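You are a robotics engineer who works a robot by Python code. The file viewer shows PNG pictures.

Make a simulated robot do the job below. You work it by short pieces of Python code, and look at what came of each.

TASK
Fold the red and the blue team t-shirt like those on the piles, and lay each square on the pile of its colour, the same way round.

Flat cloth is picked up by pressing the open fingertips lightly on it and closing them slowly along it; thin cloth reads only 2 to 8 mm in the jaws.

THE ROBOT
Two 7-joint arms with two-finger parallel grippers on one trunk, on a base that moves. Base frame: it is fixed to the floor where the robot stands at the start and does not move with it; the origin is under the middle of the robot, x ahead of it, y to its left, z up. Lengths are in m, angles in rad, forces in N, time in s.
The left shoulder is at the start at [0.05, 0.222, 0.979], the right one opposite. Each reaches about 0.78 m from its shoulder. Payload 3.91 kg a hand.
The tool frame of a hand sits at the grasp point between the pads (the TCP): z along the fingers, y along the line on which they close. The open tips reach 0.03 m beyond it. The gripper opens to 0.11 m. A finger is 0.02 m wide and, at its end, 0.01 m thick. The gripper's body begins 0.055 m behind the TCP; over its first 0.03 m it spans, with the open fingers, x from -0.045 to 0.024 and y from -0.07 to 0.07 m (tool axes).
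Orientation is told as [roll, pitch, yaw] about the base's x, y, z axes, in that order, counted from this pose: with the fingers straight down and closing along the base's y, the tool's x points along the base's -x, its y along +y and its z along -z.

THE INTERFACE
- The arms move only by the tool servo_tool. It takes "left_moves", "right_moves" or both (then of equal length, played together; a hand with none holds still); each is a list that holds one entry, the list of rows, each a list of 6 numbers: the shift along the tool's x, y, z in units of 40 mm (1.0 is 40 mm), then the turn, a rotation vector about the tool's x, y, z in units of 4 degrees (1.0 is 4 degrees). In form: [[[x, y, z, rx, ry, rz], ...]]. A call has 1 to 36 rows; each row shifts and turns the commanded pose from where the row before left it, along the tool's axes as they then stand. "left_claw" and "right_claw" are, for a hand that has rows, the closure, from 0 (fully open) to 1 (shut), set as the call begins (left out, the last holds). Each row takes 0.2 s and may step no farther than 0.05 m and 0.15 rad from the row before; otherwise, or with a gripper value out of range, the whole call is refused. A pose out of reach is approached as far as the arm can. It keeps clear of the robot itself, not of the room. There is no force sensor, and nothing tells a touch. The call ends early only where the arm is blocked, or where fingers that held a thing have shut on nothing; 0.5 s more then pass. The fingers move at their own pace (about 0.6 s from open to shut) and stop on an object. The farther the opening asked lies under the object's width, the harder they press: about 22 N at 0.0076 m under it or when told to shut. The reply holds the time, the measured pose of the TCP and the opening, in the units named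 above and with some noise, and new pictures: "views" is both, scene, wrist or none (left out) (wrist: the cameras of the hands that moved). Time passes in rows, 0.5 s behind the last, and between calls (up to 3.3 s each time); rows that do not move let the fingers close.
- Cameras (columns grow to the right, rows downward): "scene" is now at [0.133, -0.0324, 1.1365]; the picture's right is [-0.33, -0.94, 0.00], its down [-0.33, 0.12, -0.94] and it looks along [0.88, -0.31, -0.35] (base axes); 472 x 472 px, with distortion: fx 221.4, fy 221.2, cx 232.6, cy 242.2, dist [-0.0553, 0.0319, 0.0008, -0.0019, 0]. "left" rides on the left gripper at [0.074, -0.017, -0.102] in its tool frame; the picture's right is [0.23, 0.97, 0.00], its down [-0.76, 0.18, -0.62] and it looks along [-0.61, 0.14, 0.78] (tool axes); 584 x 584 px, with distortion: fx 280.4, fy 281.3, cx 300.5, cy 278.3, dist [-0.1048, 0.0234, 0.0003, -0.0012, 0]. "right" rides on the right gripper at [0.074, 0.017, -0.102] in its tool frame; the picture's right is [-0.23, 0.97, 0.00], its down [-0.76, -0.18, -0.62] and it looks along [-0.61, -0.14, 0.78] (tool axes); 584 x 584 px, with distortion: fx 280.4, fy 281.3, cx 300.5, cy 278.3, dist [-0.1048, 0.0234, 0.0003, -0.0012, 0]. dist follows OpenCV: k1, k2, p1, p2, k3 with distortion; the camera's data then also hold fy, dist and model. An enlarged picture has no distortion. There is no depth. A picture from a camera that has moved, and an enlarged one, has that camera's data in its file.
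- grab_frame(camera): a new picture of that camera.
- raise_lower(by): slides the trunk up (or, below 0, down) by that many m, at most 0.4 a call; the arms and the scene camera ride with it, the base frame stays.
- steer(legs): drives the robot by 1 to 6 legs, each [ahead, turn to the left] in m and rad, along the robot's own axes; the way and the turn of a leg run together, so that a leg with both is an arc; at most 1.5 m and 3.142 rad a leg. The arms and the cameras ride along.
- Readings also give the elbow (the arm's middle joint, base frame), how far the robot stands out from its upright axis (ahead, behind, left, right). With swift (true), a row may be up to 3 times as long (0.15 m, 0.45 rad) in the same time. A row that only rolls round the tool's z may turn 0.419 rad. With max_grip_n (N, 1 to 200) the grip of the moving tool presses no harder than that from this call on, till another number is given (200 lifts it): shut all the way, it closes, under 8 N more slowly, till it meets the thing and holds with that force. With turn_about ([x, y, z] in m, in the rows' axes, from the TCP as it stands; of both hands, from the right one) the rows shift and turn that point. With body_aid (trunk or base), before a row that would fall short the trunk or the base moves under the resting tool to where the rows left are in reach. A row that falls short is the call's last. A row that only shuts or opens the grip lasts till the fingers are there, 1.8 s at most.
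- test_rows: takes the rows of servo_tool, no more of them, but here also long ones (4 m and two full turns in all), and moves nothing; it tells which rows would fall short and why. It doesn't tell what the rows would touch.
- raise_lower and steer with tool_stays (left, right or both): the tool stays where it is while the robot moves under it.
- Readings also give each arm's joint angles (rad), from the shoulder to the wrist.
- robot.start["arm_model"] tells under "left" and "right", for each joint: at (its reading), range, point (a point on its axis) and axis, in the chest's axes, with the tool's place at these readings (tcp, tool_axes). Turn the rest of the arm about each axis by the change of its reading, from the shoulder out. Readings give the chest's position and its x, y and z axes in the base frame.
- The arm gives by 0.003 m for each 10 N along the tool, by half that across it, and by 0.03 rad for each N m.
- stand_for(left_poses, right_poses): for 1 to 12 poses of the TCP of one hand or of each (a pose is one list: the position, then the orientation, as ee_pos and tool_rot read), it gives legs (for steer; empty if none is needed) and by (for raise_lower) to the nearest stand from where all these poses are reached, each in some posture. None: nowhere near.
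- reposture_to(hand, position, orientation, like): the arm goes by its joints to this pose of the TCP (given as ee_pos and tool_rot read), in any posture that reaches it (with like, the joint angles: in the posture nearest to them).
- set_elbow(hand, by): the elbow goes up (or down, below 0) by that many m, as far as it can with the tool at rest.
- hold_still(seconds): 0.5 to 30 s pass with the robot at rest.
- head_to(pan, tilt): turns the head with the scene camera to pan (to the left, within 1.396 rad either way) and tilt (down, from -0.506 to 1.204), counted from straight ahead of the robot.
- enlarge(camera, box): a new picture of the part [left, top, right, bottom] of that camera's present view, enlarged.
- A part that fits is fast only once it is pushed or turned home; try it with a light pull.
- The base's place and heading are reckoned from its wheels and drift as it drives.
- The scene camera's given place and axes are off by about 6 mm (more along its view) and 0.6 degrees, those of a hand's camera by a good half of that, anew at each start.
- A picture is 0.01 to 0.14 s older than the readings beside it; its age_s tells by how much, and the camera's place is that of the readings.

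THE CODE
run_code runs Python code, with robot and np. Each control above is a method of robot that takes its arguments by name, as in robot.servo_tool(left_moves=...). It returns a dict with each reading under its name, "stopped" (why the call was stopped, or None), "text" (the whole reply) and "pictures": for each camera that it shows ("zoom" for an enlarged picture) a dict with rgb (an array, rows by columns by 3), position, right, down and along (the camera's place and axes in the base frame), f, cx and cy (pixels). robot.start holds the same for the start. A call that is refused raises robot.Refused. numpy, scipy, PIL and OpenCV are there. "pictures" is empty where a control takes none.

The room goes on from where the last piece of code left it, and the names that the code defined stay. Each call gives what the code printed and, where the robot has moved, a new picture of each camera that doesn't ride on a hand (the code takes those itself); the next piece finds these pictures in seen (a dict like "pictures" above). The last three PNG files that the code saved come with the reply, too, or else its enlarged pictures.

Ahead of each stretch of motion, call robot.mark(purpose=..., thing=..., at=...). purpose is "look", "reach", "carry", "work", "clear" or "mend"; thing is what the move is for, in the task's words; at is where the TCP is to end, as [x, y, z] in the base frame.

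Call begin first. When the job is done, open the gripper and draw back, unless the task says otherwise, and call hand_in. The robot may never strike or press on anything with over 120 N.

Request:
begin()

```text
The code runs in /workdir/runs/start0.
time_s: 0.0
left_ee_pos: [0.4576, 0.0866, 1.07]
left_tool_rot: [0.0, 0.002, 0.003]
left_finger_gap: 0.1099
left_joint angles: [2.473, 0.211, -2.131, 1.145, -0.667, 1.717, -2.398]
left_elbow: [0.241, 0.268, 1.203]
right_ee_pos: [0.3484, -0.2044, 1.0661]
right_tool_rot: [0.002, 0.0, 0.0]
right_finger_gap: 0.1099
right_joint angles: [2.704, 0.737, -2.089, 1.742, -0.752, 1.77, -2.272]
right_elbow: [0.158, -0.409, 1.185]
trunk travel left (down, up): [-0.221, 0.262]
robot x, y, heading: [0.002, -0.0006, -0.006]
stands out: [0.51, 0.29, 0.34, 0.48]
chest position: [0.0, -0.0, 0.9785]
chest axes: [[1.0, 0.0, 0.0], [0.0, 1.0, 0.0], [0.0, 0.0, 1.0]]
head pan, tilt: [-0.335, 0.361]
at 0 s; pictures: scene
```

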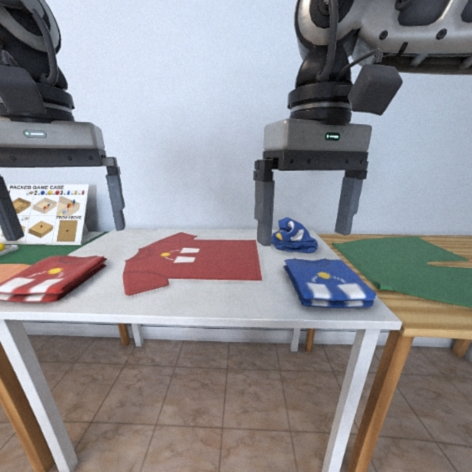

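```python
import json
print({k:v for k,v in robot.start.items() if k not in ('pictures','text')})
p=robot.start['pictures']['scene']
print({k:v for k,v in p.items() if k!='rgb'})
from PIL import Image
def save(pic,name,s=1):
    im=Image.fromarray(np.asarray(pic['rgb']).astype(np.uint8))
    if s!=1: im=im.resize((im.width*s,im.height*s),Image.LANCZOS)
    im.save(name)
r=robot.enlarge(camera='scene',box=[0,180,200,380]); save(r['pictures']['zoom'],'a.png')
print({k:v for k,v in r['pictures']['zoom'].items() if k!='rgb'}, r['pictures']['zoom']['rgb'].shape)
r=robot.enlarge(camera='scene',box=[110,180,280,350]); save(r['pictures']['zoom'],'b.png')
r=robot.enlarge(camera='scene',box=[250,190,400,340]); save(r['pictures']['zoom'],'c.png')
```

```text
{'stopped': None, 'time_s': 0.0, 'left_ee_pos': [0.4576, 0.0866, 1.07], 'left_tool_rot': [0.0, 0.002, 0.003], 'left_finger_gap': 0.1099, 'left_joint angles': [2.473, 0.211, -2.131, 1.145, -0.667, 1.717, -2.398], 'left_elbow': [0.241, 0.268, 1.203], 'right_ee_pos': [0.3484, -0.2044, 1.0661], 'right_tool_rot': [0.002, 0.0, 0.0], 'right_finger_gap': 0.1099, 'right_joint angles': [2.704, 0.737, -2.089, 1.742, -0.752, 1.77, -2.272], 'right_elbow': [0.158, -0.409, 1.185], 'trunk travel left (down, up)': [-0.221, 0.262], 'robot x, y, heading': [0.002, -0.0006, -0.006], 'stands out': [0.51, 0.29, 0.34, 0.48], 'chest position': [0.0, -0.0, 0.9785], 'chest axes': [[1.0, 0.0, 0.0], [0.0, 1.0, 0.0], [0.0, 0.0, 1.0]], 'head pan, tilt': [-0.335, 0.361], 'arm_model': {'left': {'at': [2.47278, 0.21171, -2.13035, 1.14546, -0.66741, 1.71705, -2.39773], 'range': [[-1.15192, 2.96706], [-0.40143, 2.56563], [-2.56563, 2.56563], [0.03491, 2.51327], [-2.86234, 2.86234], [-2.00713, 2.00713], [-3.00197, 3.00197]], 'point': [[0.05, 0.1578, 0.0], [0.05,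 0.2222, 0.0], [0.1041, 0.241, 0.0685], [0.2409, 0.2682, 0.2245], [0.3149, 0.2173, 0.2533], [0.4579, 0.0865, 0.2815], [0.4578, 0.0865, 0.2265]], 'axis': [[0.0, -1.0, 0.0], [-0.7846, 0.0, 0.62], [-0.6062, -0.2101, -0.7671], [0.5958, 0.519, -0.6129], [-0.7301, 0.6681, -0.1439], [0.6751, 0.7377, -0.0005], [0.0017, -0.0009, 1.0]], 'slides': [False, False, False, False, False, False, False], 'tcp': [0.4576, 0.0866, 0.0915], 'tool_axes': [[-1.0, -0.0027, 0.0017], [-0.0027, 1.0, 0.0009], [-0.0017, 0.0009, -1.0]]}, 'right': {'at': [2.70282, 0.73601, -2.08916, 1.74149, -0.75189, 1.77029, -2.27329], 'range': [[-1.15192, 2.96706], [-0.40143, 2.56563], [-2.56563, 2.56563], [0.03491, 2.51327], [-2.86234, 2.86234], [-2.00713, 2.00713], [-3.00197, 3.00197]], 'point': [[0.05, -0.1578, 0.0], [0.05, -0.2222, 0.0], [0.0781, -0.2822, 0.0599], [0.1576, -0.4092, 0.206], [0.2245, -0.3512, 0.2386], [0.3484, -0.2047, 0.2776], [0.3484, -0.2046, 0.2226]], 'axis': [[0.0, -1.0, 0.0], [0.9053, 0.0, -0.4248], [0.3148, -0.6714, 0.6709], [-0.645, 0.3672, 0.6702], [0.6327, 0.7484, 0.1989], [-0.7638, 0.6455, 0.001], [-0.0003, 0.0012, -1.0]], 'slides': [False, False, False, False, False, False, False], 'tcp': [0.3484, -0.2044, 0.0876], 'tool_axes': [[-1.0, -0.0007, 0.0003], [-0.0007, 1.0, 0.0012], [-0.0003, 0.0012, -1.0]]}}}
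{'position': array([ 0.133 , -0.0324,  1.1365]), 'right': array([-0.3292, -0.9443,  0.    ]), 'down': array([-0.3341,  0.1165, -0.9353]), 'along': array([ 0.8832, -0.3079, -0.3539]), 'f': 221.4, 'cx': 232.6, 'cy': 242.2, 'fy': 221.2, 'dist': array([-0.0553,  0.0319,  0.0008, -0.0019,  0.    ]), 'model': 'radial', 'age_s': 0.106}
{'position': array([ 0.133 , -0.0324,  1.1365]), 'right': array([-0.3292, -0.9443,  0.    ]), 'down': array([-0.3341,  0.1165, -0.9353]), 'along': array([ 0.8832, -0.3079, -0.3539]), 'f': 511.9, 'cx': 546.5, 'cy': 146.8, 'age_s': 0.106} (472, 472, 3)
at 0 s; pictures: a.png, b.png, c.png
```

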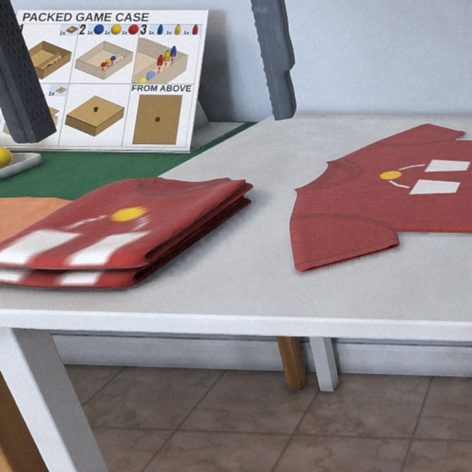

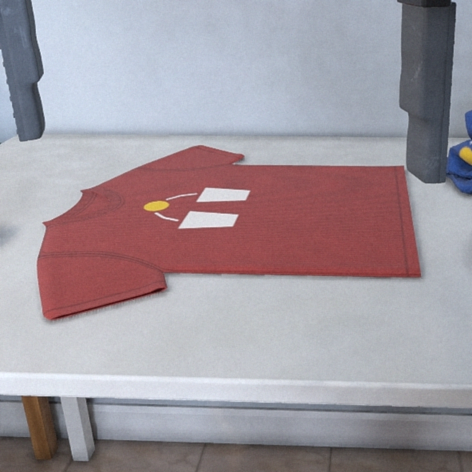

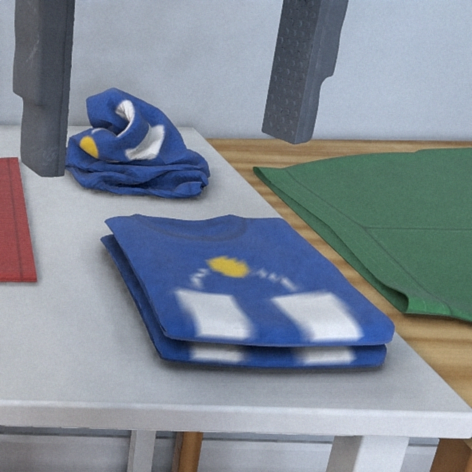

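```python
L0=robot.grab_frame(camera='left')['pictures']['left']; save(L0,'a.png')
R0=robot.grab_frame(camera='right')['pictures']['right']; save(R0,'b.png')
S0=robot.grab_frame(camera='scene')['pictures']['scene']; save(S0,'c.png',2)
for p in (L0,R0): print({k:v for k,v in p.items() if k!='rgb'})
```

```text
{'position': array([0.3832, 0.0689, 1.1724]), 'right': array([-2.291e-01,  9.734e-01,  8.000e-04]), 'down': array([0.7628, 0.179 , 0.6215]), 'along': array([ 0.6048,  0.1429, -0.7835]), 'f': 280.4, 'cx': 300.5, 'cy': 278.3, 'fy': 281.3, 'dist': array([-0.1048,  0.0234,  0.0003, -0.0012,  0.    ]), 'model': 'radial', 'age_s': 0.13}
{'position': array([ 0.2733, -0.1873,  1.1681]), 'right': array([2.272e-01, 9.738e-01, 3.000e-04]), 'down': array([ 0.7621, -0.1779,  0.6226]), 'along': array([ 0.6063, -0.1412, -0.7826]), 'f': 280.4, 'cx': 300.5, 'cy': 278.3, 'fy': 281.3, 'dist': array([-0.1048,  0.0234,  0.0003, -0.0012,  0.    ]), 'model': 'radial', 'age_s': 0.135}
at 0 s; pictures: a.png, b.png, c.png
```

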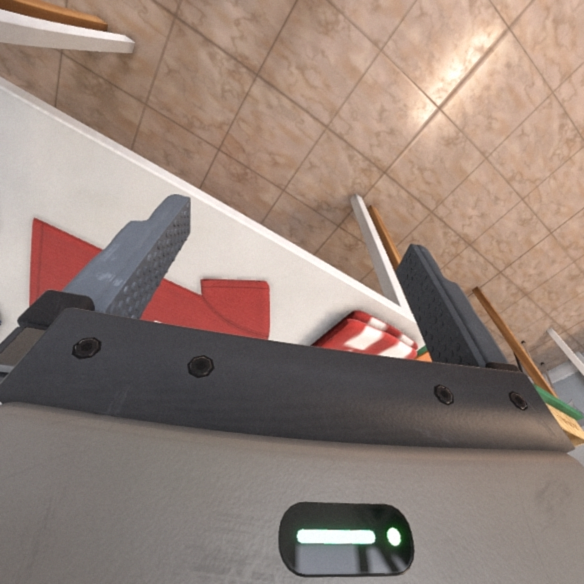

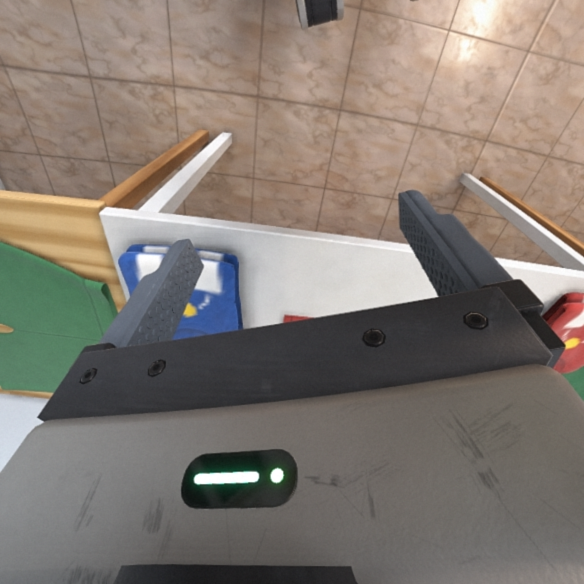

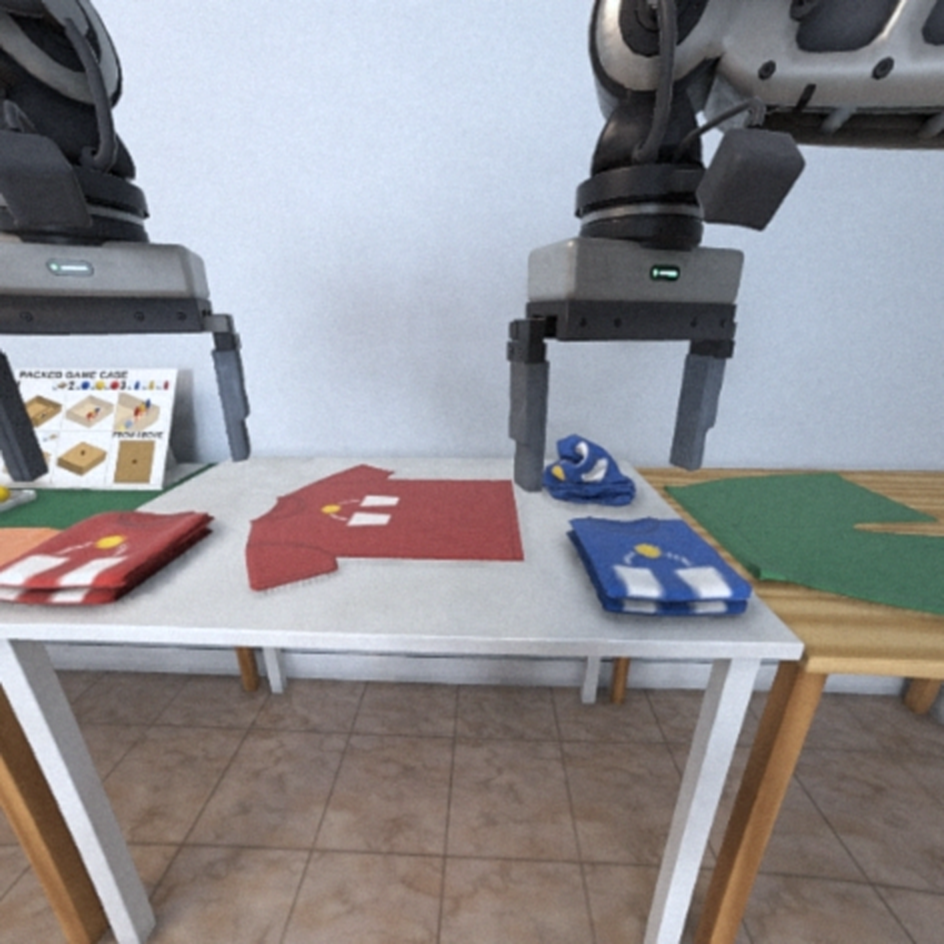

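```python
import cv2
from scipy.spatial.transform import Rotation as Rot
np.set_printoptions(precision=4,suppress=True,linewidth=150)
def Kd(p):
    K=np.array([[p['f'],0,p['cx']],[0,p.get('fy',p['f']),p['cy']],[0,0,1.]])
    d=np.array(p['dist'],float) if 'dist' in p else np.zeros(5)
    return K,d
def Rc(p):
    M=np.array([p['right'],p['down'],p['along']],float).T
    U,_,Vt=np.linalg.svd(M); return U@Vt
def ray(p,uv):
    K,d=Kd(p)
    x=cv2.undistortPointsIter(np.array([[uv]],float),K,d,None,None,(3,100,1e-9))[0,0]
    v=Rc(p)@np.array([x[0],x[1],1.]); return np.array(p['position'],float),v/np.linalg.norm(v)
def onz(p,uv,z):
    o,v=ray(p,uv); return o+v*(z-o[2])/v[2]
def tri(*obs):
    A=np.zeros((3,3));b=np.zeros(3);rs=[]
    for p,uv in obs:
        o,v=ray(p,uv);M=np.eye(3)-np.outer(v,v);A+=M;b+=M@o;rs.append((o,M))
    X=np.linalg.solve(A,b); return X,[round(float(np.linalg.norm(M@(X-o))),4) for o,M in rs]
def proj(p,X):
    K,d=Kd(p);X=np.atleast_2d(X);c=(X-np.array(p['position']))@Rc(p)
    x=c[:,0]/c[:,2];y=c[:,1]/c[:,2];r2=x*x+y*y
    k=1+d[0]*r2+d[1]*r2*r2+d[4]*r2**3
    xd=x*k+2*d[2]*x*y+d[3]*(r2+2*x*x);yd=y*k+d[2]*(r2+2*y*y)+2*d[3]*x*y
    uv=np.stack([K[0,0]*xd+K[0,2],K[1,1]*yd+K[1,2]],1); uv[(c[:,2]<=0.01)|(r2>3.5)]=-1e4
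    return uv
print(tri((S0,(401.5,323)),(R0,(101,208))))
print(tri((S0,(261.5,280)),(L0,(34,218))))
print(tri((S0,(126,295)),(L0,(268,281))))
print(tri((S0,(169,285)),(L0,(202,280))))
print(tri((S0,(261.5,280)),(R0,(284,316)),(L0,(34,218))))
print(tri((S0,(324,275.5)),(R0,(190,311))))
```

```text
(array([ 0.3617, -0.4955,  0.8133]), [0.0015, 0.0015])
(array([ 0.6561, -0.3064,  0.7914]), [0.0018, 0.0018])
(array([0.6957, 0.0786, 0.7954]), [0.0062, 0.0062])
(array([ 0.7315, -0.0367,  0.7826]), [0.0048, 0.0048])
(array([ 0.6559, -0.3079,  0.7889]), [0.0035, 0.004, 0.0017])
(array([ 0.5562, -0.4473,  0.8353]), [0.0015, 0.0015])
at 0 s; pictures: none, as the robot has not moved
```

```python
def topview(p,z,xr,yr,res=0.002,org=(0,0),ang=0.0,grid=0.1):
    # image: up = +x (of frame), right = -y
    xs=np.arange(xr[1],xr[0],-res);ys=np.arange(yr[1],yr[0],-res)
    Xg,Yg=np.meshgrid(xs,ys,indexing='ij')
    c,s=np.cos(ang),np.sin(ang)
    P=np.stack([org[0]+c*Xg.ravel()-s*Yg.ravel(),org[1]+s*Xg.ravel()+c*Yg.ravel(),np.full(Xg.size,z)],1)
    uv=proj(p,P).astype(np.float32)
    im=cv2.remap(np.asarray(p['rgb']).astype(np.uint8),uv[:,0].reshape(Xg.shape),uv[:,1].reshape(Xg.shape),cv2.INTER_CUBIC)
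    im=np.ascontiguousarray(im)
    if grid:
        ov=im.copy()
        for x in np.arange(np.ceil(xr[0]/grid)*grid,xr[1],grid):
            r=int(round((xr[1]-x)/res));cv2.line(ov,(0,r),(im.shape[1],r),(0,255,255),1);cv2.putText(im,'%.2f'%x,(2,r-2),0,0.4,(0,0,0),1);cv2.putText(ov,'%.2f'%x,(2,r-2),0,0.4,(0,0,0),1)
        for y in np.arange(np.ceil(yr[0]/grid)*grid,yr[1],grid):
            r=int(round((yr[1]-y)/res));cv2.line(ov,(r,0),(r,im.shape[0]),(0,255,255),1);cv2.putText(im,'%.2f'%y,(r+2,12),0,0.4,(0,0,0),1);cv2.putText(ov,'%.2f'%y,(r+2,12),0,0.4,(0,0,0),1)
        im=cv2.addWeighted(im,0.7,ov,0.3,0)
    return im
Image.fromarray(topview(S0,0.79,(0.3,1.6),(-1.1,0.6))).save('a.png')
Image.fromarray(topview(R0,0.79,(0.3,1.0),(-0.8,0.6))).save('b.png')
Image.fromarray(topview(L0,0.79,(0.3,1.0),(-0.8,0.6))).save('c.png')
```

```text
at 0 s; pictures: a.png, b.png, c.png
```

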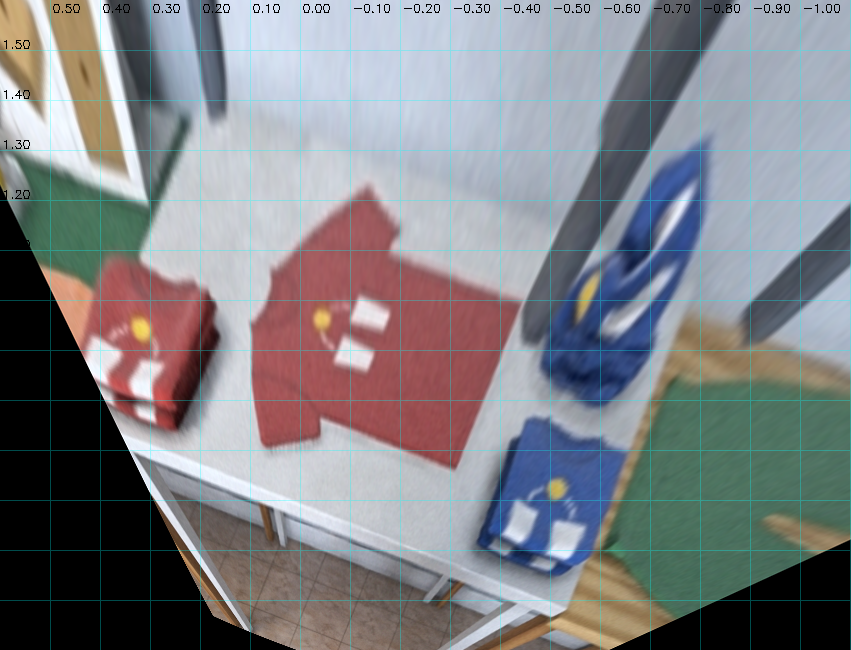

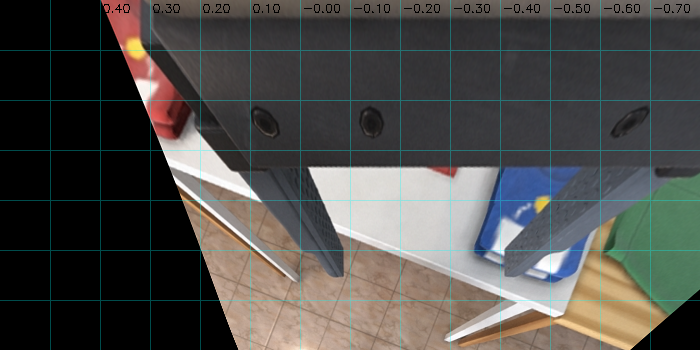

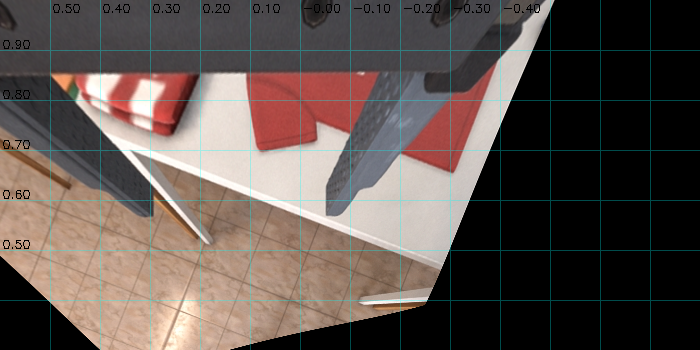

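```python
for z in (0.785,0.79,0.80):
    a=[onz(S0,(401,322),z),onz(S0,(200,316.5),z),onz(S0,(2,311),z)]
    b=[onz(R0,(101,208),z),onz(R0,(400,244),z),onz(R0,(580,271),z)]
    c=[onz(L0,(2,80),z),onz(L0,(410,312),z)]
    for q in (a,b,c):
        d=q[-1]-q[0];th=-np.arctan2(d[0],d[1]);n=np.array([np.cos(th),np.sin(th),0])
        print(z,round(th,4),[round(float(n@x),4) for x in q])
print(onz(R0,(318,25),0.05),onz(R0,(412,2),0.05))
r=robot.enlarge(camera='scene',box=[270,240,380,320]); save(r['pictures']['zoom'],'a.png',2)
r=robot.enlarge(camera='scene',box=[0,230,110,320]); save(r['pictures']['zoom'],'b.png',2)
r=robot.enlarge(camera='scene',box=[255,195,335,275]); save(r['pictures']['zoom'],'c.png',2)
```

```text
0.785 -0.3794 [0.5566, 0.5599, 0.5566]
0.785 -0.3714 [0.5319, 0.5317, 0.5319]
0.785 -0.3641 [0.5363, 0.5363]
0.79 -0.3794 [0.5506, 0.5538, 0.5506]
0.79 -0.3714 [0.5292, 0.529, 0.5292]
0.79 -0.3641 [0.5337, 0.5337]
0.8 -0.3794 [0.5386, 0.5417, 0.5386]
0.8 -0.3714 [0.5237, 0.5235, 0.5237]
0.8 -0.3641 [0.5284, 0.5284]
[ 0.1736 -0.1067  0.05  ] [0.1764 0.1845 0.05  ]
at 0 s; pictures: a.png, b.png, c.png
```

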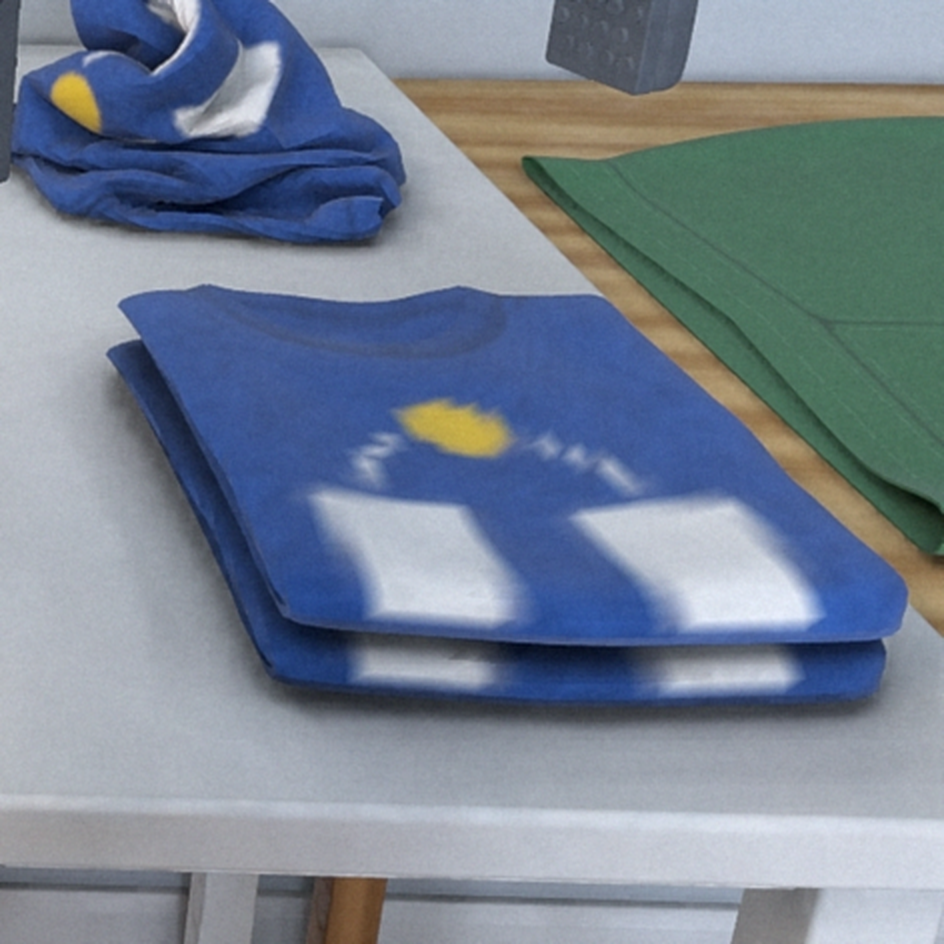

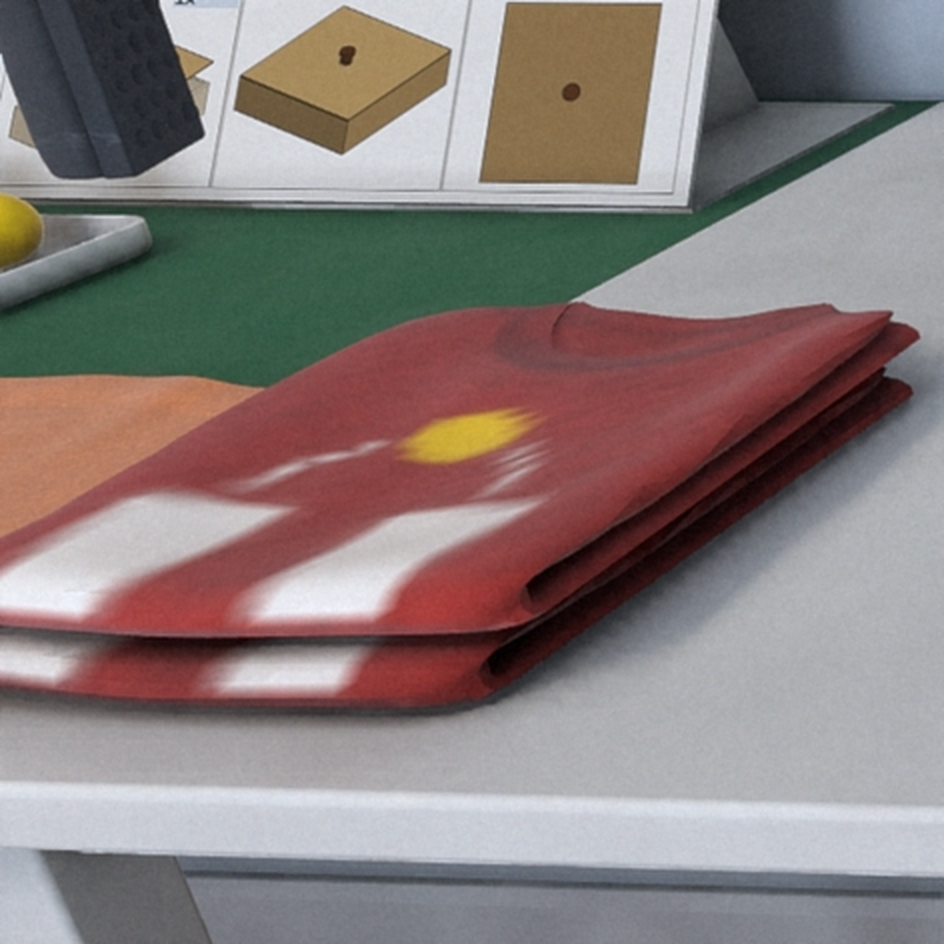

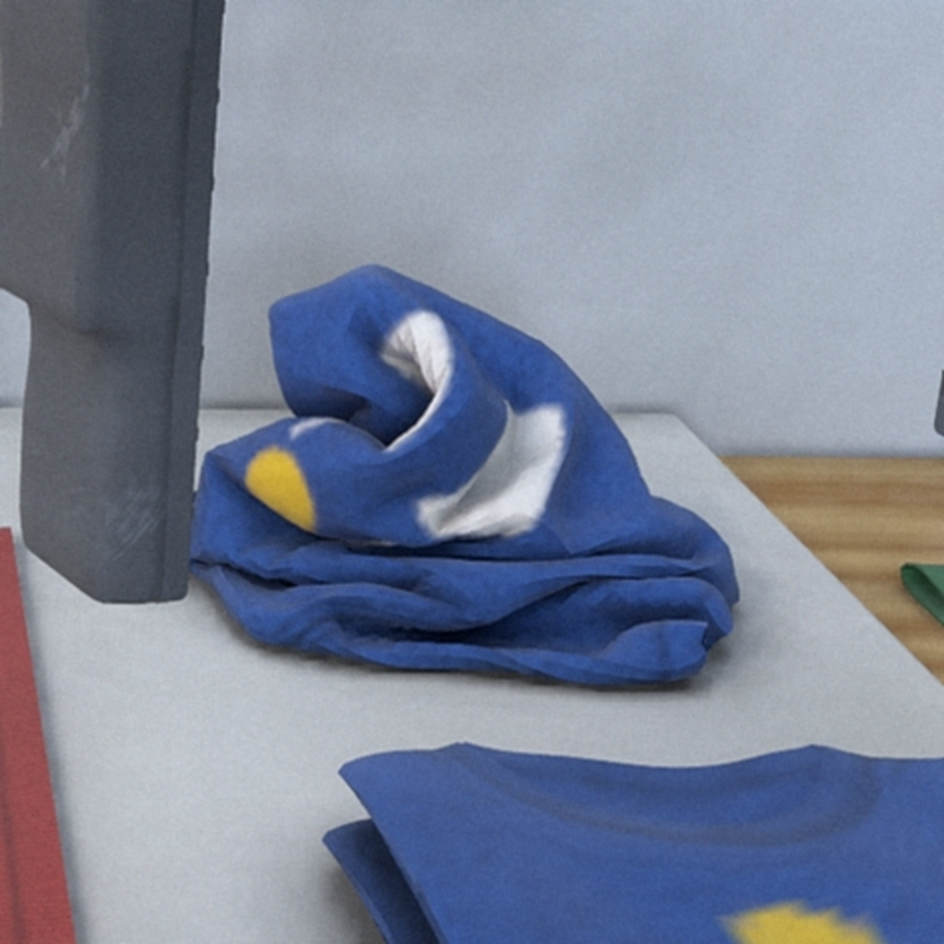

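```python
from scipy.optimize import least_squares
from scipy.spatial.transform import Slerp
TH=-0.37; D0=0.53
RT=Rot.from_euler('z',TH).as_matrix(); OT=RT@np.array([D0,0,0])
def T2B(P): return np.asarray(P,float)@RT.T+OT
def B2T(P): return (np.asarray(P,float)-OT)@RT
RD=np.diag([-1.,1,-1])
def rpy2R(r): return Rot.from_euler('xyz',r).as_matrix()@RD
def R2rpy(R): return Rot.from_matrix(R@RD).as_euler('xyz')
def ori(yaw=0,fwd=0,left=0):
    # table-frame orientation: yaw of the hand (deg), then fingers leaned toward +X (fwd) / +Y (left)
    return Rot.from_rotvec(np.radians([left,-fwd,0])).as_matrix()@Rot.from_euler('z',yaw,degrees=True).as_matrix()@RD
AM=robot.start['arm_model']
def fk(h,q,full=False):
    m=AM[h];R=np.eye(3);t=np.zeros(3);pts=[]
    for i in range(7):
        a=np.array(m['axis'][i]);a=a/np.linalg.norm(a);p=np.array(m['point'][i])
        pts.append(R@p+t)
        Ri=Rot.from_rotvec(a*(q[i]-m['at'][i])).as_matrix()
        t=R@(p-Ri@p)+t;R=R@Ri
    P=R@np.array(m['tcp'])+t;Rt=R@np.array(m['tool_axes']).T
    return (P,Rt,pts) if full else (P,Rt)
def ik(h,P,R,q0=None,w=0.003):
    m=AM[h];lo,hi=np.array(m['range']).T
    q0=np.clip(np.array(m['at'] if q0 is None else q0),lo+0.03,hi-0.03)
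    def f(q):
        p,r=fk(h,q);return np.r_[p-P,0.2*Rot.from_matrix(r@R.T).as_rotvec(),w*(q-q0)]
    s=least_squares(f,q0,bounds=(lo+0.02,hi-0.02))
    return s.x,np.linalg.norm(s.fun[:3]),np.linalg.norm(s.fun[3:6])/0.2
for h,y in (('left',0.24),('right',-0.24)):
  for dz in (-0.17,-0.3,-0.42,0.1):
    for fw in (0,20,40):
        best=0
        for x in np.arange(0.4,0.9,0.02):
            q,e,er=ik(h,np.array([x,y,dz]),ori(0,fw))
            if e<0.002 and er<0.01: best=x
        print(h,dz,fw,round(best,2),end=' | ')
    print()
  break
# drive plan
def simlegs(x,y,th,legs):
    for a,t in legs:
        if abs(t)<1e-6: x+=a*np.cos(th);y+=a*np.sin(th)
        else: x+=a/t*(np.sin(th+t)-np.sin(th));y-=a/t*(np.cos(th+t)-np.cos(th));th+=t
    return np.array([x,y,th])
goal=np.r_[T2B([-0.23,0.17,0])[:2],TH]
s=least_squares(lambda v:simlegs(0.002,0,-0.006,[[v[0],v[1]],[v[0],v[2]]])-goal,[0.2,0.5,-0.9]);print(goal,s.x)
```

```text
left -0.17 0 0.62 | left -0.17 20 0.7 | left -0.17 40 0.74 | 
left -0.3 0 0.62 | left -0.3 20 0.68 | left -0.3 40 0.72 | 
left -0.42 0 0.58 | left -0.42 20 0.64 | left -0.42 40 0.68 | 
left 0.1 0 0.54 | left 0.1 20 0.62 | left 0.1 40 0.7 | 
[ 0.3412  0.05   -0.37  ] [ 0.1756  0.4849 -0.8489]
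at 0 s; pictures: none, as the robot has not moved
```

```python
robot.mark(purpose='reach',thing='red team t-shirt',at=[0.80,-0.03,1.24])
r=robot.steer(legs=[[0.1756,0.485],[0.1756,-0.849]]);print(r['stopped'])
r=robot.raise_lower(by=0.17);print(r['stopped'])
r=robot.head_to(pan=0.0,tilt=0.80);print(r['text'])
ST=r
S1=r['pictures']['scene'];save(S1,'a.png',2)
L1=robot.grab_frame(camera='left')['pictures']['left']; save(L1,'b.png')
R1=robot.grab_frame(camera='right')['pictures']['right']; save(R1,'c.png')
```

```text
None
None
time_s: 8.0
left_ee_pos: [0.7937, -0.0252, 1.2394]
left_tool_rot: [0.002, 0.002, -0.353]
left_finger_gap: 0.1099
left_joint angles: [2.473, 0.211, -2.131, 1.147, -0.667, 1.716, -2.396]
left_elbow: [0.654, 0.22, 1.373]
right_ee_pos: [0.5907, -0.26, 1.2366]
right_tool_rot: [0.002, 0.0, -0.354]
right_finger_gap: 0.1099
right_joint angles: [2.7, 0.735, -2.084, 1.738, -0.754, 1.773, -2.272]
right_elbow: [0.341, -0.386, 1.354]
trunk travel left (down, up): [-0.391, 0.092]
robot x, y, heading: [0.3338, 0.0497, -0.353]
stands out: [0.5, 0.29, 0.34, 0.48]
chest position: [0.3348, 0.0527, 1.1482]
chest axes: [[0.9376, -0.3477, 0.0], [0.3477, 0.9376, 0.0], [0.0, 0.0, 1.0]]
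head pan, tilt: [0.0, 0.798]
at 8 s; pictures: scene, a.png, b.png, c.png
```

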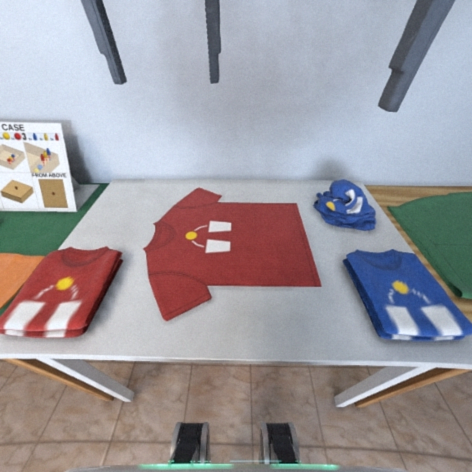

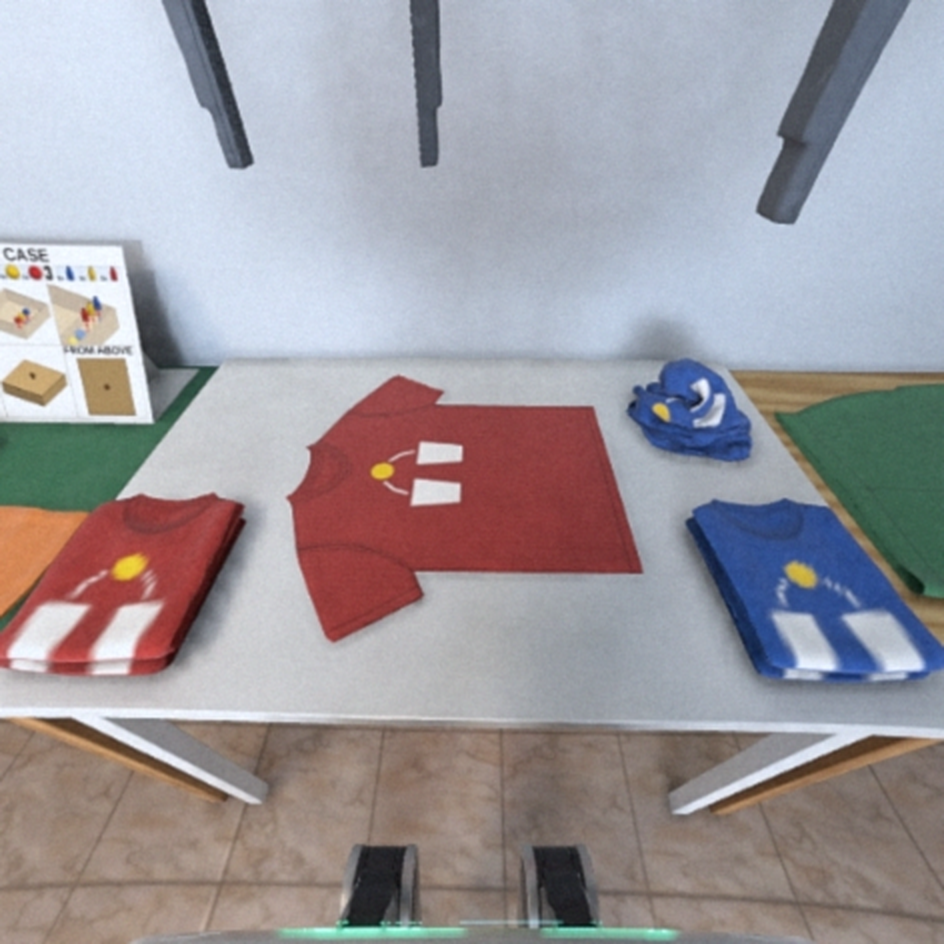

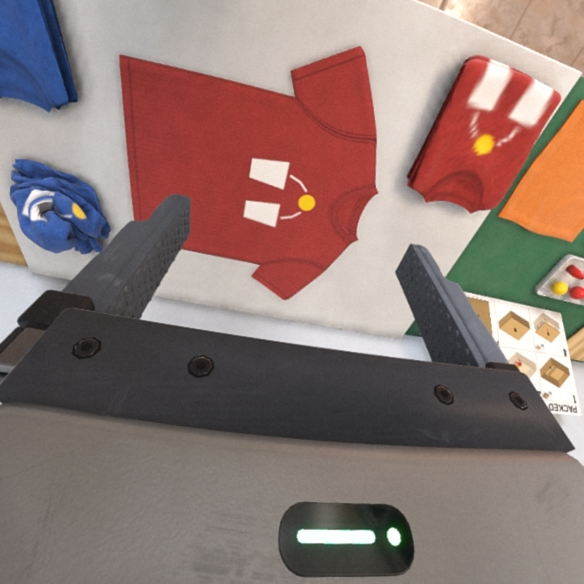

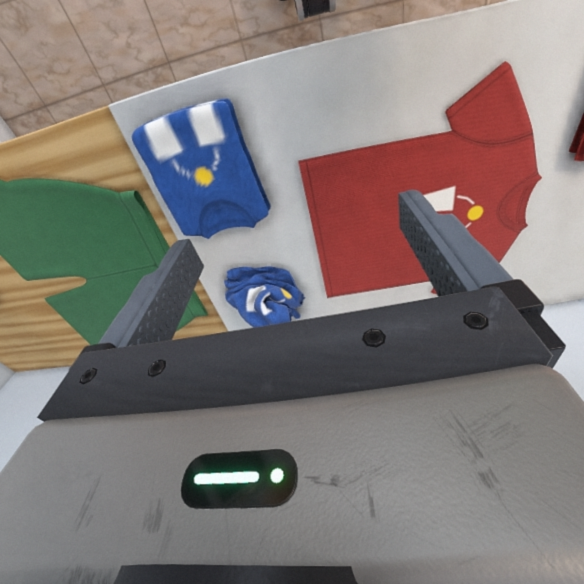

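```python
def half(u,v): return ((u+0.5)/2-0.5,(v+0.5)/2-0.5)
obs={
'hem_near':[(S1,half(642,573)),(L1,(119.5,54.5)),(R1,(299,161))],
'hem_far':[(S1,half(594,407)),(R1,(327,297))],
'slv_near_top':[(S1,half(332,642)),(L1,(361.5,45.5)),(R1,(507,61))],
'slv_near_bot':[(S1,half(424,597)),(L1,(291,71)),(R1,(445,110))],
'armpit_near':[(S1,half(416,572)),(L1,(296,98)),(R1,(452,131))],
'neck_near':[(S1,half(287,497)),(L1,(378,193)),(R1,(542,177))],
'neck_far':[(S1,half(306,447)),(L1,(358,240)),(R1,(527,226))],
'slv_far_top':[(S1,half(399,375)),(L1,(285,300))],
'slv_far_bot':[(S1,half(444,391)),(L1,(252,275))],
'dot':[(S1,half(382,470.5)),(L1,(306.5,203)),(R1,(475,213))],
'reddot':[(S1,half(128,568)),(L1,(485,144))],
'bluedot':[(S1,half(800,574)),(R1,(204,176))],
'heapdot':[(S1,half(660,411)),(L1,(79,211)),(R1,(286,293))],
}
for k,o in obs.items():
    X,e=tri(*o);print(k,B2T(X),e, [B2T(onz(p,uv,0.79))[:2] for p,uv in o])
def tv(p,z=0.79,xr=(-0.05,0.8),yr=(-0.45,0.8),res=0.0015,grid=0.1): return topview(p,z,xr,yr,res,OT[:2],TH,grid)
Image.fromarray(tv(S1)).save('a.png');Image.fromarray(tv(L1)).save('b.png');Image.fromarray(tv(R1)).save('c.png')
```

```text
hem_near [ 0.189  -0.0446  0.7987] [0.004, 0.001, 0.0047] [array([ 0.1987, -0.047 ]), array([ 0.19  , -0.0481]), array([ 0.1876, -0.0479])]
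hem_far [ 0.5346 -0.0482  0.8016] [0.0025, 0.0025] [array([ 0.5539, -0.0526]), array([ 0.5427, -0.0507])]
slv_near_top [0.0929 0.3236 0.8017] [0.0051, 0.006, 0.0046] [array([0.103 , 0.3251]), array([0.0901, 0.3313]), array([0.0911, 0.3265])]
slv_near_bot [0.1529 0.2269 0.7959] [0.0049, 0.0043, 0.0056] [array([0.1618, 0.2264]), array([0.1531, 0.2311]), array([0.1495, 0.2255])]
armpit_near [0.1905 0.2425 0.7927] [0.0055, 0.006, 0.0041] [array([0.197 , 0.2393]), array([0.1902, 0.2484]), array([0.1878, 0.2408])]
neck_near [0.3118 0.4418 0.7972] [0.0063, 0.0068, 0.0048] [array([0.3227, 0.4412]), array([0.3146, 0.4518]), array([0.3104, 0.4439])]
neck_far [0.4307 0.446  0.7897] [0.0047, 0.0056, 0.0037] [array([0.4348, 0.4431]), array([0.43  , 0.4517]), array([0.4269, 0.4417])]
slv_far_top [0.6532 0.3227 0.7901] [0.0067, 0.0067] [array([0.6552, 0.3162]), array([0.6516, 0.3292])]
slv_far_bot [0.5822 0.2272 0.8004] [0.0047, 0.0047] [array([0.5999, 0.2238]), array([0.589 , 0.2315])]
dot [0.3714 0.3099 0.7937] [0.0045, 0.0045, 0.0045] [array([0.3807, 0.3092]), array([0.3729, 0.315 ]), array([0.3691, 0.3083])]
reddot [0.166  0.5772 0.8359] [0.0065, 0.0065] [array([0.1956, 0.6113]), array([0.1657, 0.6154])]
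bluedot [ 0.1662 -0.2158  0.8345] [0.0047, 0.0047] [array([ 0.1987, -0.2522]), array([ 0.1736, -0.2372])]
heapdot [ 0.4719 -0.1384  0.8378] [0.005, 0.0012, 0.0061] [array([ 0.5449, -0.1721]), array([ 0.5042, -0.1743]), array([ 0.5059, -0.1531])]
at 8 s; pictures: a.png, b.png, c.png
```

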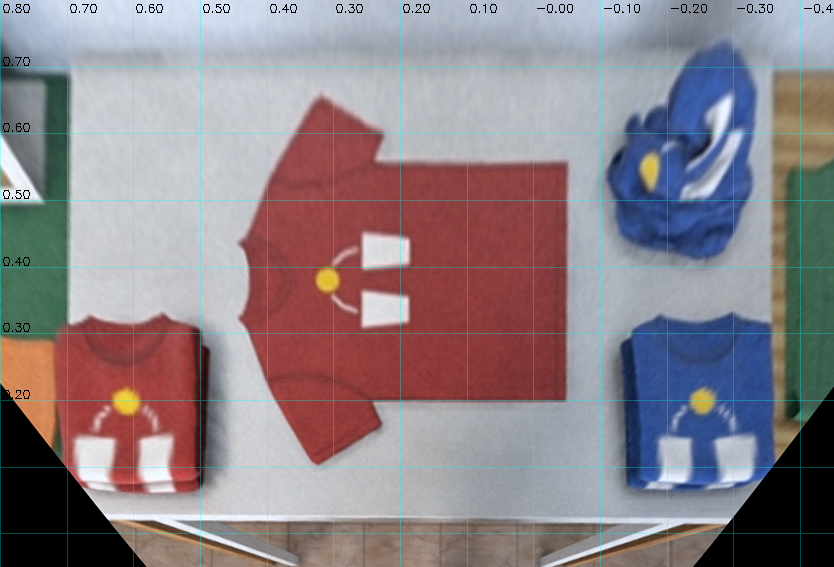

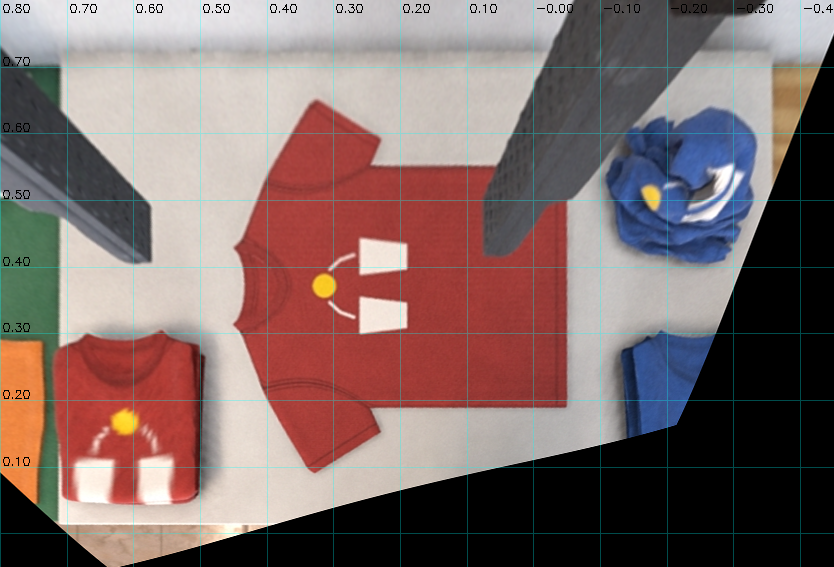

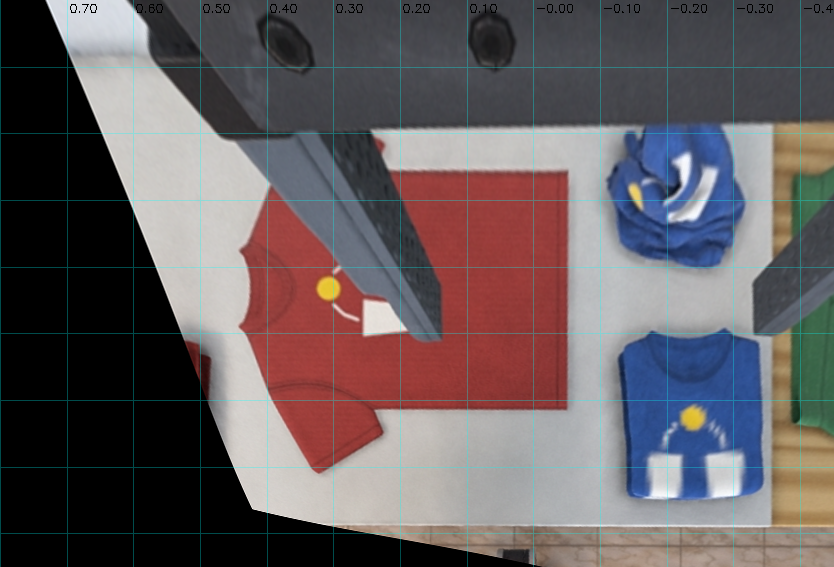

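```python
a=tv(L1,0.835,(0.0,0.36),(0.44,0.74),0.0006,0.05);b=tv(R1,0.835,(0.0,0.36),(-0.37,-0.07),0.0006,0.05)
Image.fromarray(np.hstack([a,b[:,:a.shape[1]]])).save('a.png')
CMD={}
def meas(h,r=None):
    r=r or ST
    return B2T(r[h+'_ee_pos']),RT.T@rpy2R(r[h+'_tool_rot'])
def sync(*hs):
    for h in hs or ('left','right'): CMD[h]=meas(h)
sync()
def torows(start,poses):
    p,R=start;rows=[]
    for p2,R2 in poses:
        rows.append([float(v) for v in np.r_[R.T@(np.asarray(p2)-p)/0.04,np.degrees(Rot.from_matrix(R.T@R2).as_rotvec())/4]]);p,R=np.asarray(p2),R2
    return rows
from scipy.interpolate import PchipInterpolator
def path(h,way,ease=True,start=None):
    # way: list of (rows, pos, R); smooth curve through them
    p0,R0_=start or CMD[h]
    ts=np.r_[0,np.cumsum([w[0] for w in way])].astype(float);n=int(round(ts[-1]))
    P=np.array([p0]+[np.asarray(w[1],float) for w in way]);Rs=[R0_]
    for w in way: Rs.append(w[2] if len(w)>2 and w[2] is not None else Rs[-1])
    f=PchipInterpolator(ts,P);sl=Slerp(ts,Rot.from_matrix(Rs))
    t=np.arange(1,n+1,dtype=float)
    if ease and n>=5:
        w=np.ones(n);w[0]=w[-1]=0.5;t=np.cumsum(w)/w.sum()*ts[-1]
    t=np.minimum(t,ts[-1])
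    return [(f(x),sl(x).as_matrix()) for x in t]
def chk(rows):
    a=np.array(rows);return round(np.linalg.norm(a[:,:3],axis=1).max()*0.04,3),round(np.radians(np.linalg.norm(a[:,3:],axis=1).max()*4),3)
def test(left=None,right=None):
    kw={}
    for h,ps in (('left',left),('right',right)):
        if ps: kw[h+'_moves']=[torows(CMD[h],ps)];print(h,len(ps),chk(kw[h+'_moves'][0]))
    r=robot.test_rows(**kw);print(r['text']);return r
def show(r=None):
    r=r or ST
    for h in ('left','right'):
        p,R=meas(h,r);print(h,'T',p,'err mm',np.round((p-CMD[h][0])*1000,1),'rot err',round(float(Rot.from_matrix(R@CMD[h][1].T).magnitude()),3),'gap',r[h+'_finger_gap'],'q',r[h+'_joint angles'])
    print('t',r['time_s'],'stopped',r['stopped'],'chest',B2T(r['chest position']),'hd',round(r['robot x, y, heading'][2]-TH,3))
def go(left=None,right=None,lgap=None,rgap=None,quiet=False,**kw):
    global ST
    for h,ps,g in (('left',left,lgap),('right',right,rgap)):
        if ps:
            kw[h+'_moves']=[torows(CMD[h],ps)]
            if g is not None: kw[h+'_claw']=float(np.clip(1-g/0.11,0,1))
    r=robot.servo_tool(**kw);ST=r
    for h,ps in (('left',left),('right',right)):
        if ps: CMD[h]=(np.array(ps[-1][0]),ps[-1][1])
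    if not quiet or r['stopped']: show(r)
    if r['stopped'] or 'short' in r['text']: print(r['text'])
    return r
def still(h,n): return [CMD[h]]*n
def mark(purpose,thing,P): robot.mark(purpose=purpose,thing=thing,at=[round(float(v),4) for v in T2B(P)])
def grab(c): return robot.grab_frame(camera=c)['pictures'][c]
print(CMD)
pl=path('left',[(14,[0.273,0.408,0.86],ori(90))]);pr=path('right',[(14,[0.273,-0.028,0.86],ori(-90))])
ext=lambda ps,d:[(ps[-1][0]+np.array(x),ps[-1][1]) for x in d]
d=[[0,0,-0.04],[-0.05,0,0.1],[-0.15,0,0.25],[-0.26,0,0.32],[-0.15,0,0.2],[0,0,0.08],[0.10,0,-0.03]]
r=test(pl+ext(pl,d),pr+ext(pr,d))
```

```text
{'left': (array([0.2191, 0.2635, 1.2394]), array([[-0.9999, -0.017 , -0.002 ],
       [-0.017 ,  0.9999,  0.002 ],
       [ 0.002 ,  0.002 , -1.    ]])), 'right': (array([ 0.1147, -0.0288,  1.2366]), array([[-0.9999, -0.016 , -0.    ],
       [-0.016 ,  0.9999,  0.002 ],
       [ 0.    ,  0.002 , -1.    ]]))}
left 21 (np.float64(0.192), np.float64(0.12))
right 21 (np.float64(0.192), np.float64(0.122))
every row is in reach
at 8 s; pictures: scene, a.png
```

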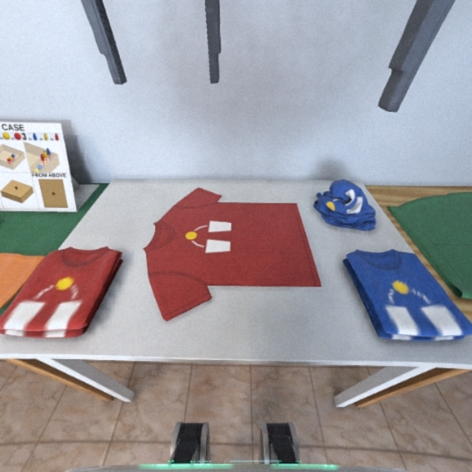

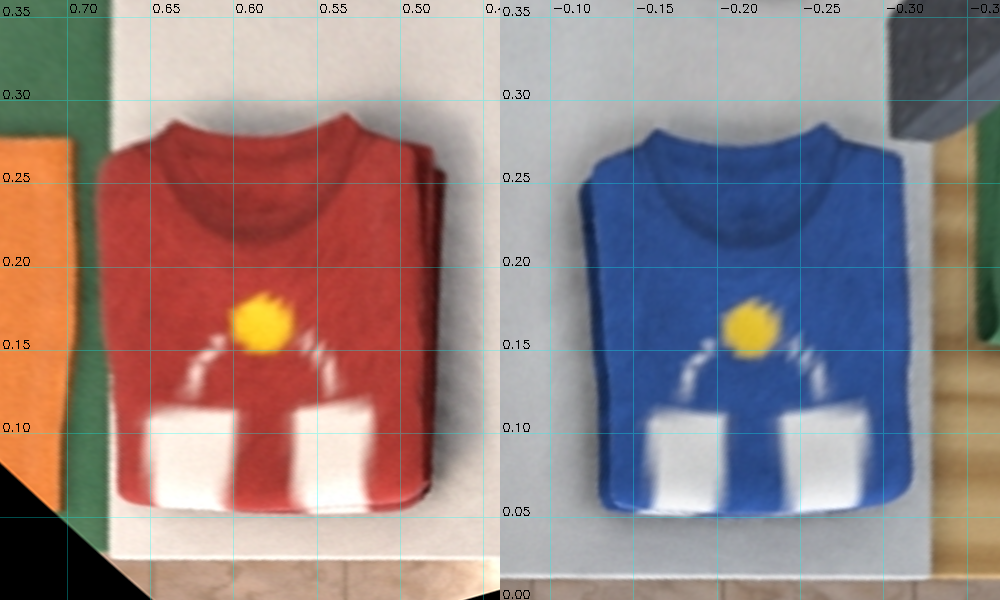

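```python
mark('reach','red team t-shirt',[0.273,0.408,0.82])
r=go(pl,pr,0.05,0.05,views='both')
L2,R2,S2=r['pictures']['left'],r['pictures']['right'],r['pictures']['scene']
save(L2,'a.png');save(R2,'b.png')
```

```text
left T [0.2728 0.4077 0.8597] err mm [-0.2 -0.3 -0.3] rot err 0.002 gap 0.0502 q [1.73, 0.609, -2.18, 1.398, -1.328, 1.091, -0.897]
right T [ 0.273  -0.0281  0.8597] err mm [ 0.  -0.1 -0.3] rot err 0.006 gap 0.0499 q [1.733, 0.569, -2.178, 1.431, -1.339, 1.087, -0.798]
t 11.4 stopped None chest [-0.237   0.1703  1.1494] hd 0.017
at 11 s; pictures: scene, a.png, b.png
```

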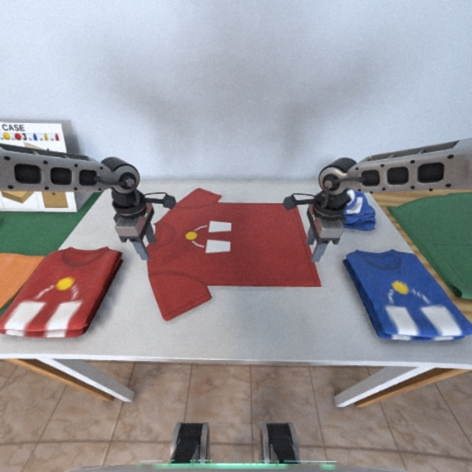

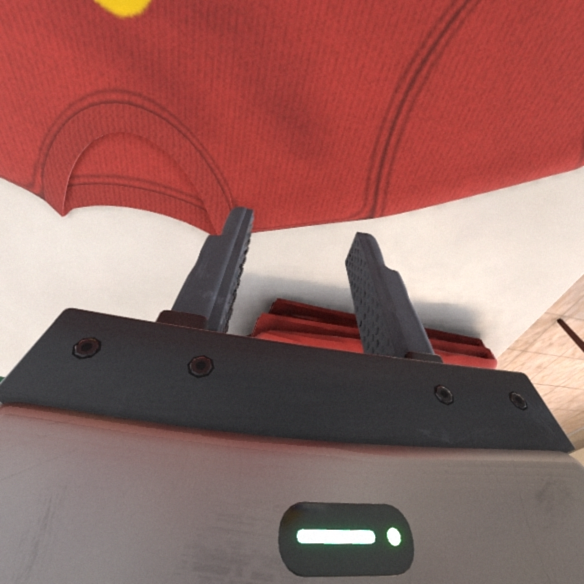

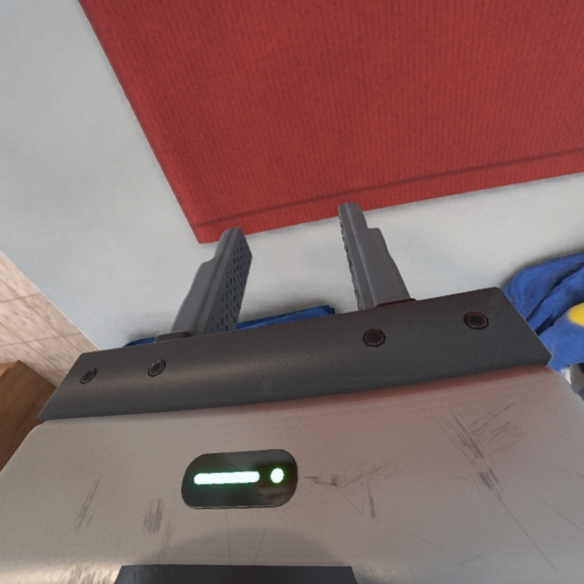

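```python
def crop(p,c,w=40,s=8):
    im=np.asarray(p['rgb']).astype(np.uint8)
    M=np.array([[s,0,(w/2-c[0])*s],[0,s,(w/2-c[1])*s]],float)
    o=cv2.warpAffine(im,M,(w*s,w*s),flags=cv2.INTER_CUBIC)
    m=w*s//2;cv2.circle(o,(m,m),3,(0,255,0),1);return o
obs['hem_near'].append((R2,(199,243)))
obs['neck_far'].append((L2,(63,217)))
obs['neck_near'].append((L2,(218,240)))
obs['heapdot'].append((R2,(582,317)))
rows=[]
for k in ['hem_near','hem_far','slv_near_top','slv_near_bot','armpit_near','neck_near','neck_far','slv_far_top']:
    cs=[crop(p,uv,20,7) for p,uv in obs[k]]
    cs+= [np.zeros_like(cs[0])]*(4-len(cs));rows.append(np.vstack(cs))
Image.fromarray(np.hstack(rows)).save('a.png')
Image.fromarray(np.vstack([np.hstack([crop(L2,(243,215),60,7),crop(L2,(362,243),60,7)]),np.hstack([crop(R2,(235,238),60,7),crop(R2,(349,212),60,7)])])).save('b.png')
for h,p in (('left',L2),('right',R2)):
    P,R=meas(h);g=ST[h+'_finger_gap']
    print(h,proj(p,T2B([P+R@np.array([x,y,0.03]) for x in (0.01,-0.01) for y in (-g/2-0.01,-g/2,g/2,g/2+0.01)])).round(1).tolist())
for k in ('hem_near','neck_far'):
    X,e=tri(*obs[k]);print(k,B2T(X),e)
```

```text
left [[236.1, 205.6], [255.7, 209.6], [349.5, 229.4], [367.0, 233.3], [232.7, 239.1], [250.9, 242.6], [338.2, 259.6], [354.5, 262.8]]
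right [[234.7, 231.8], [252.3, 227.9], [346.2, 207.9], [365.9, 203.9], [247.3, 261.6], [263.8, 258.3], [351.1, 241.1], [369.3, 237.6]]
hem_near [ 0.1916 -0.0454  0.7909] [0.0054, 0.0027, 0.0049, 0.0052]
neck_far [0.4301 0.4457 0.792 ] [0.0044, 0.0052, 0.005, 0.0034]
at 11 s; pictures: a.png, b.png
```

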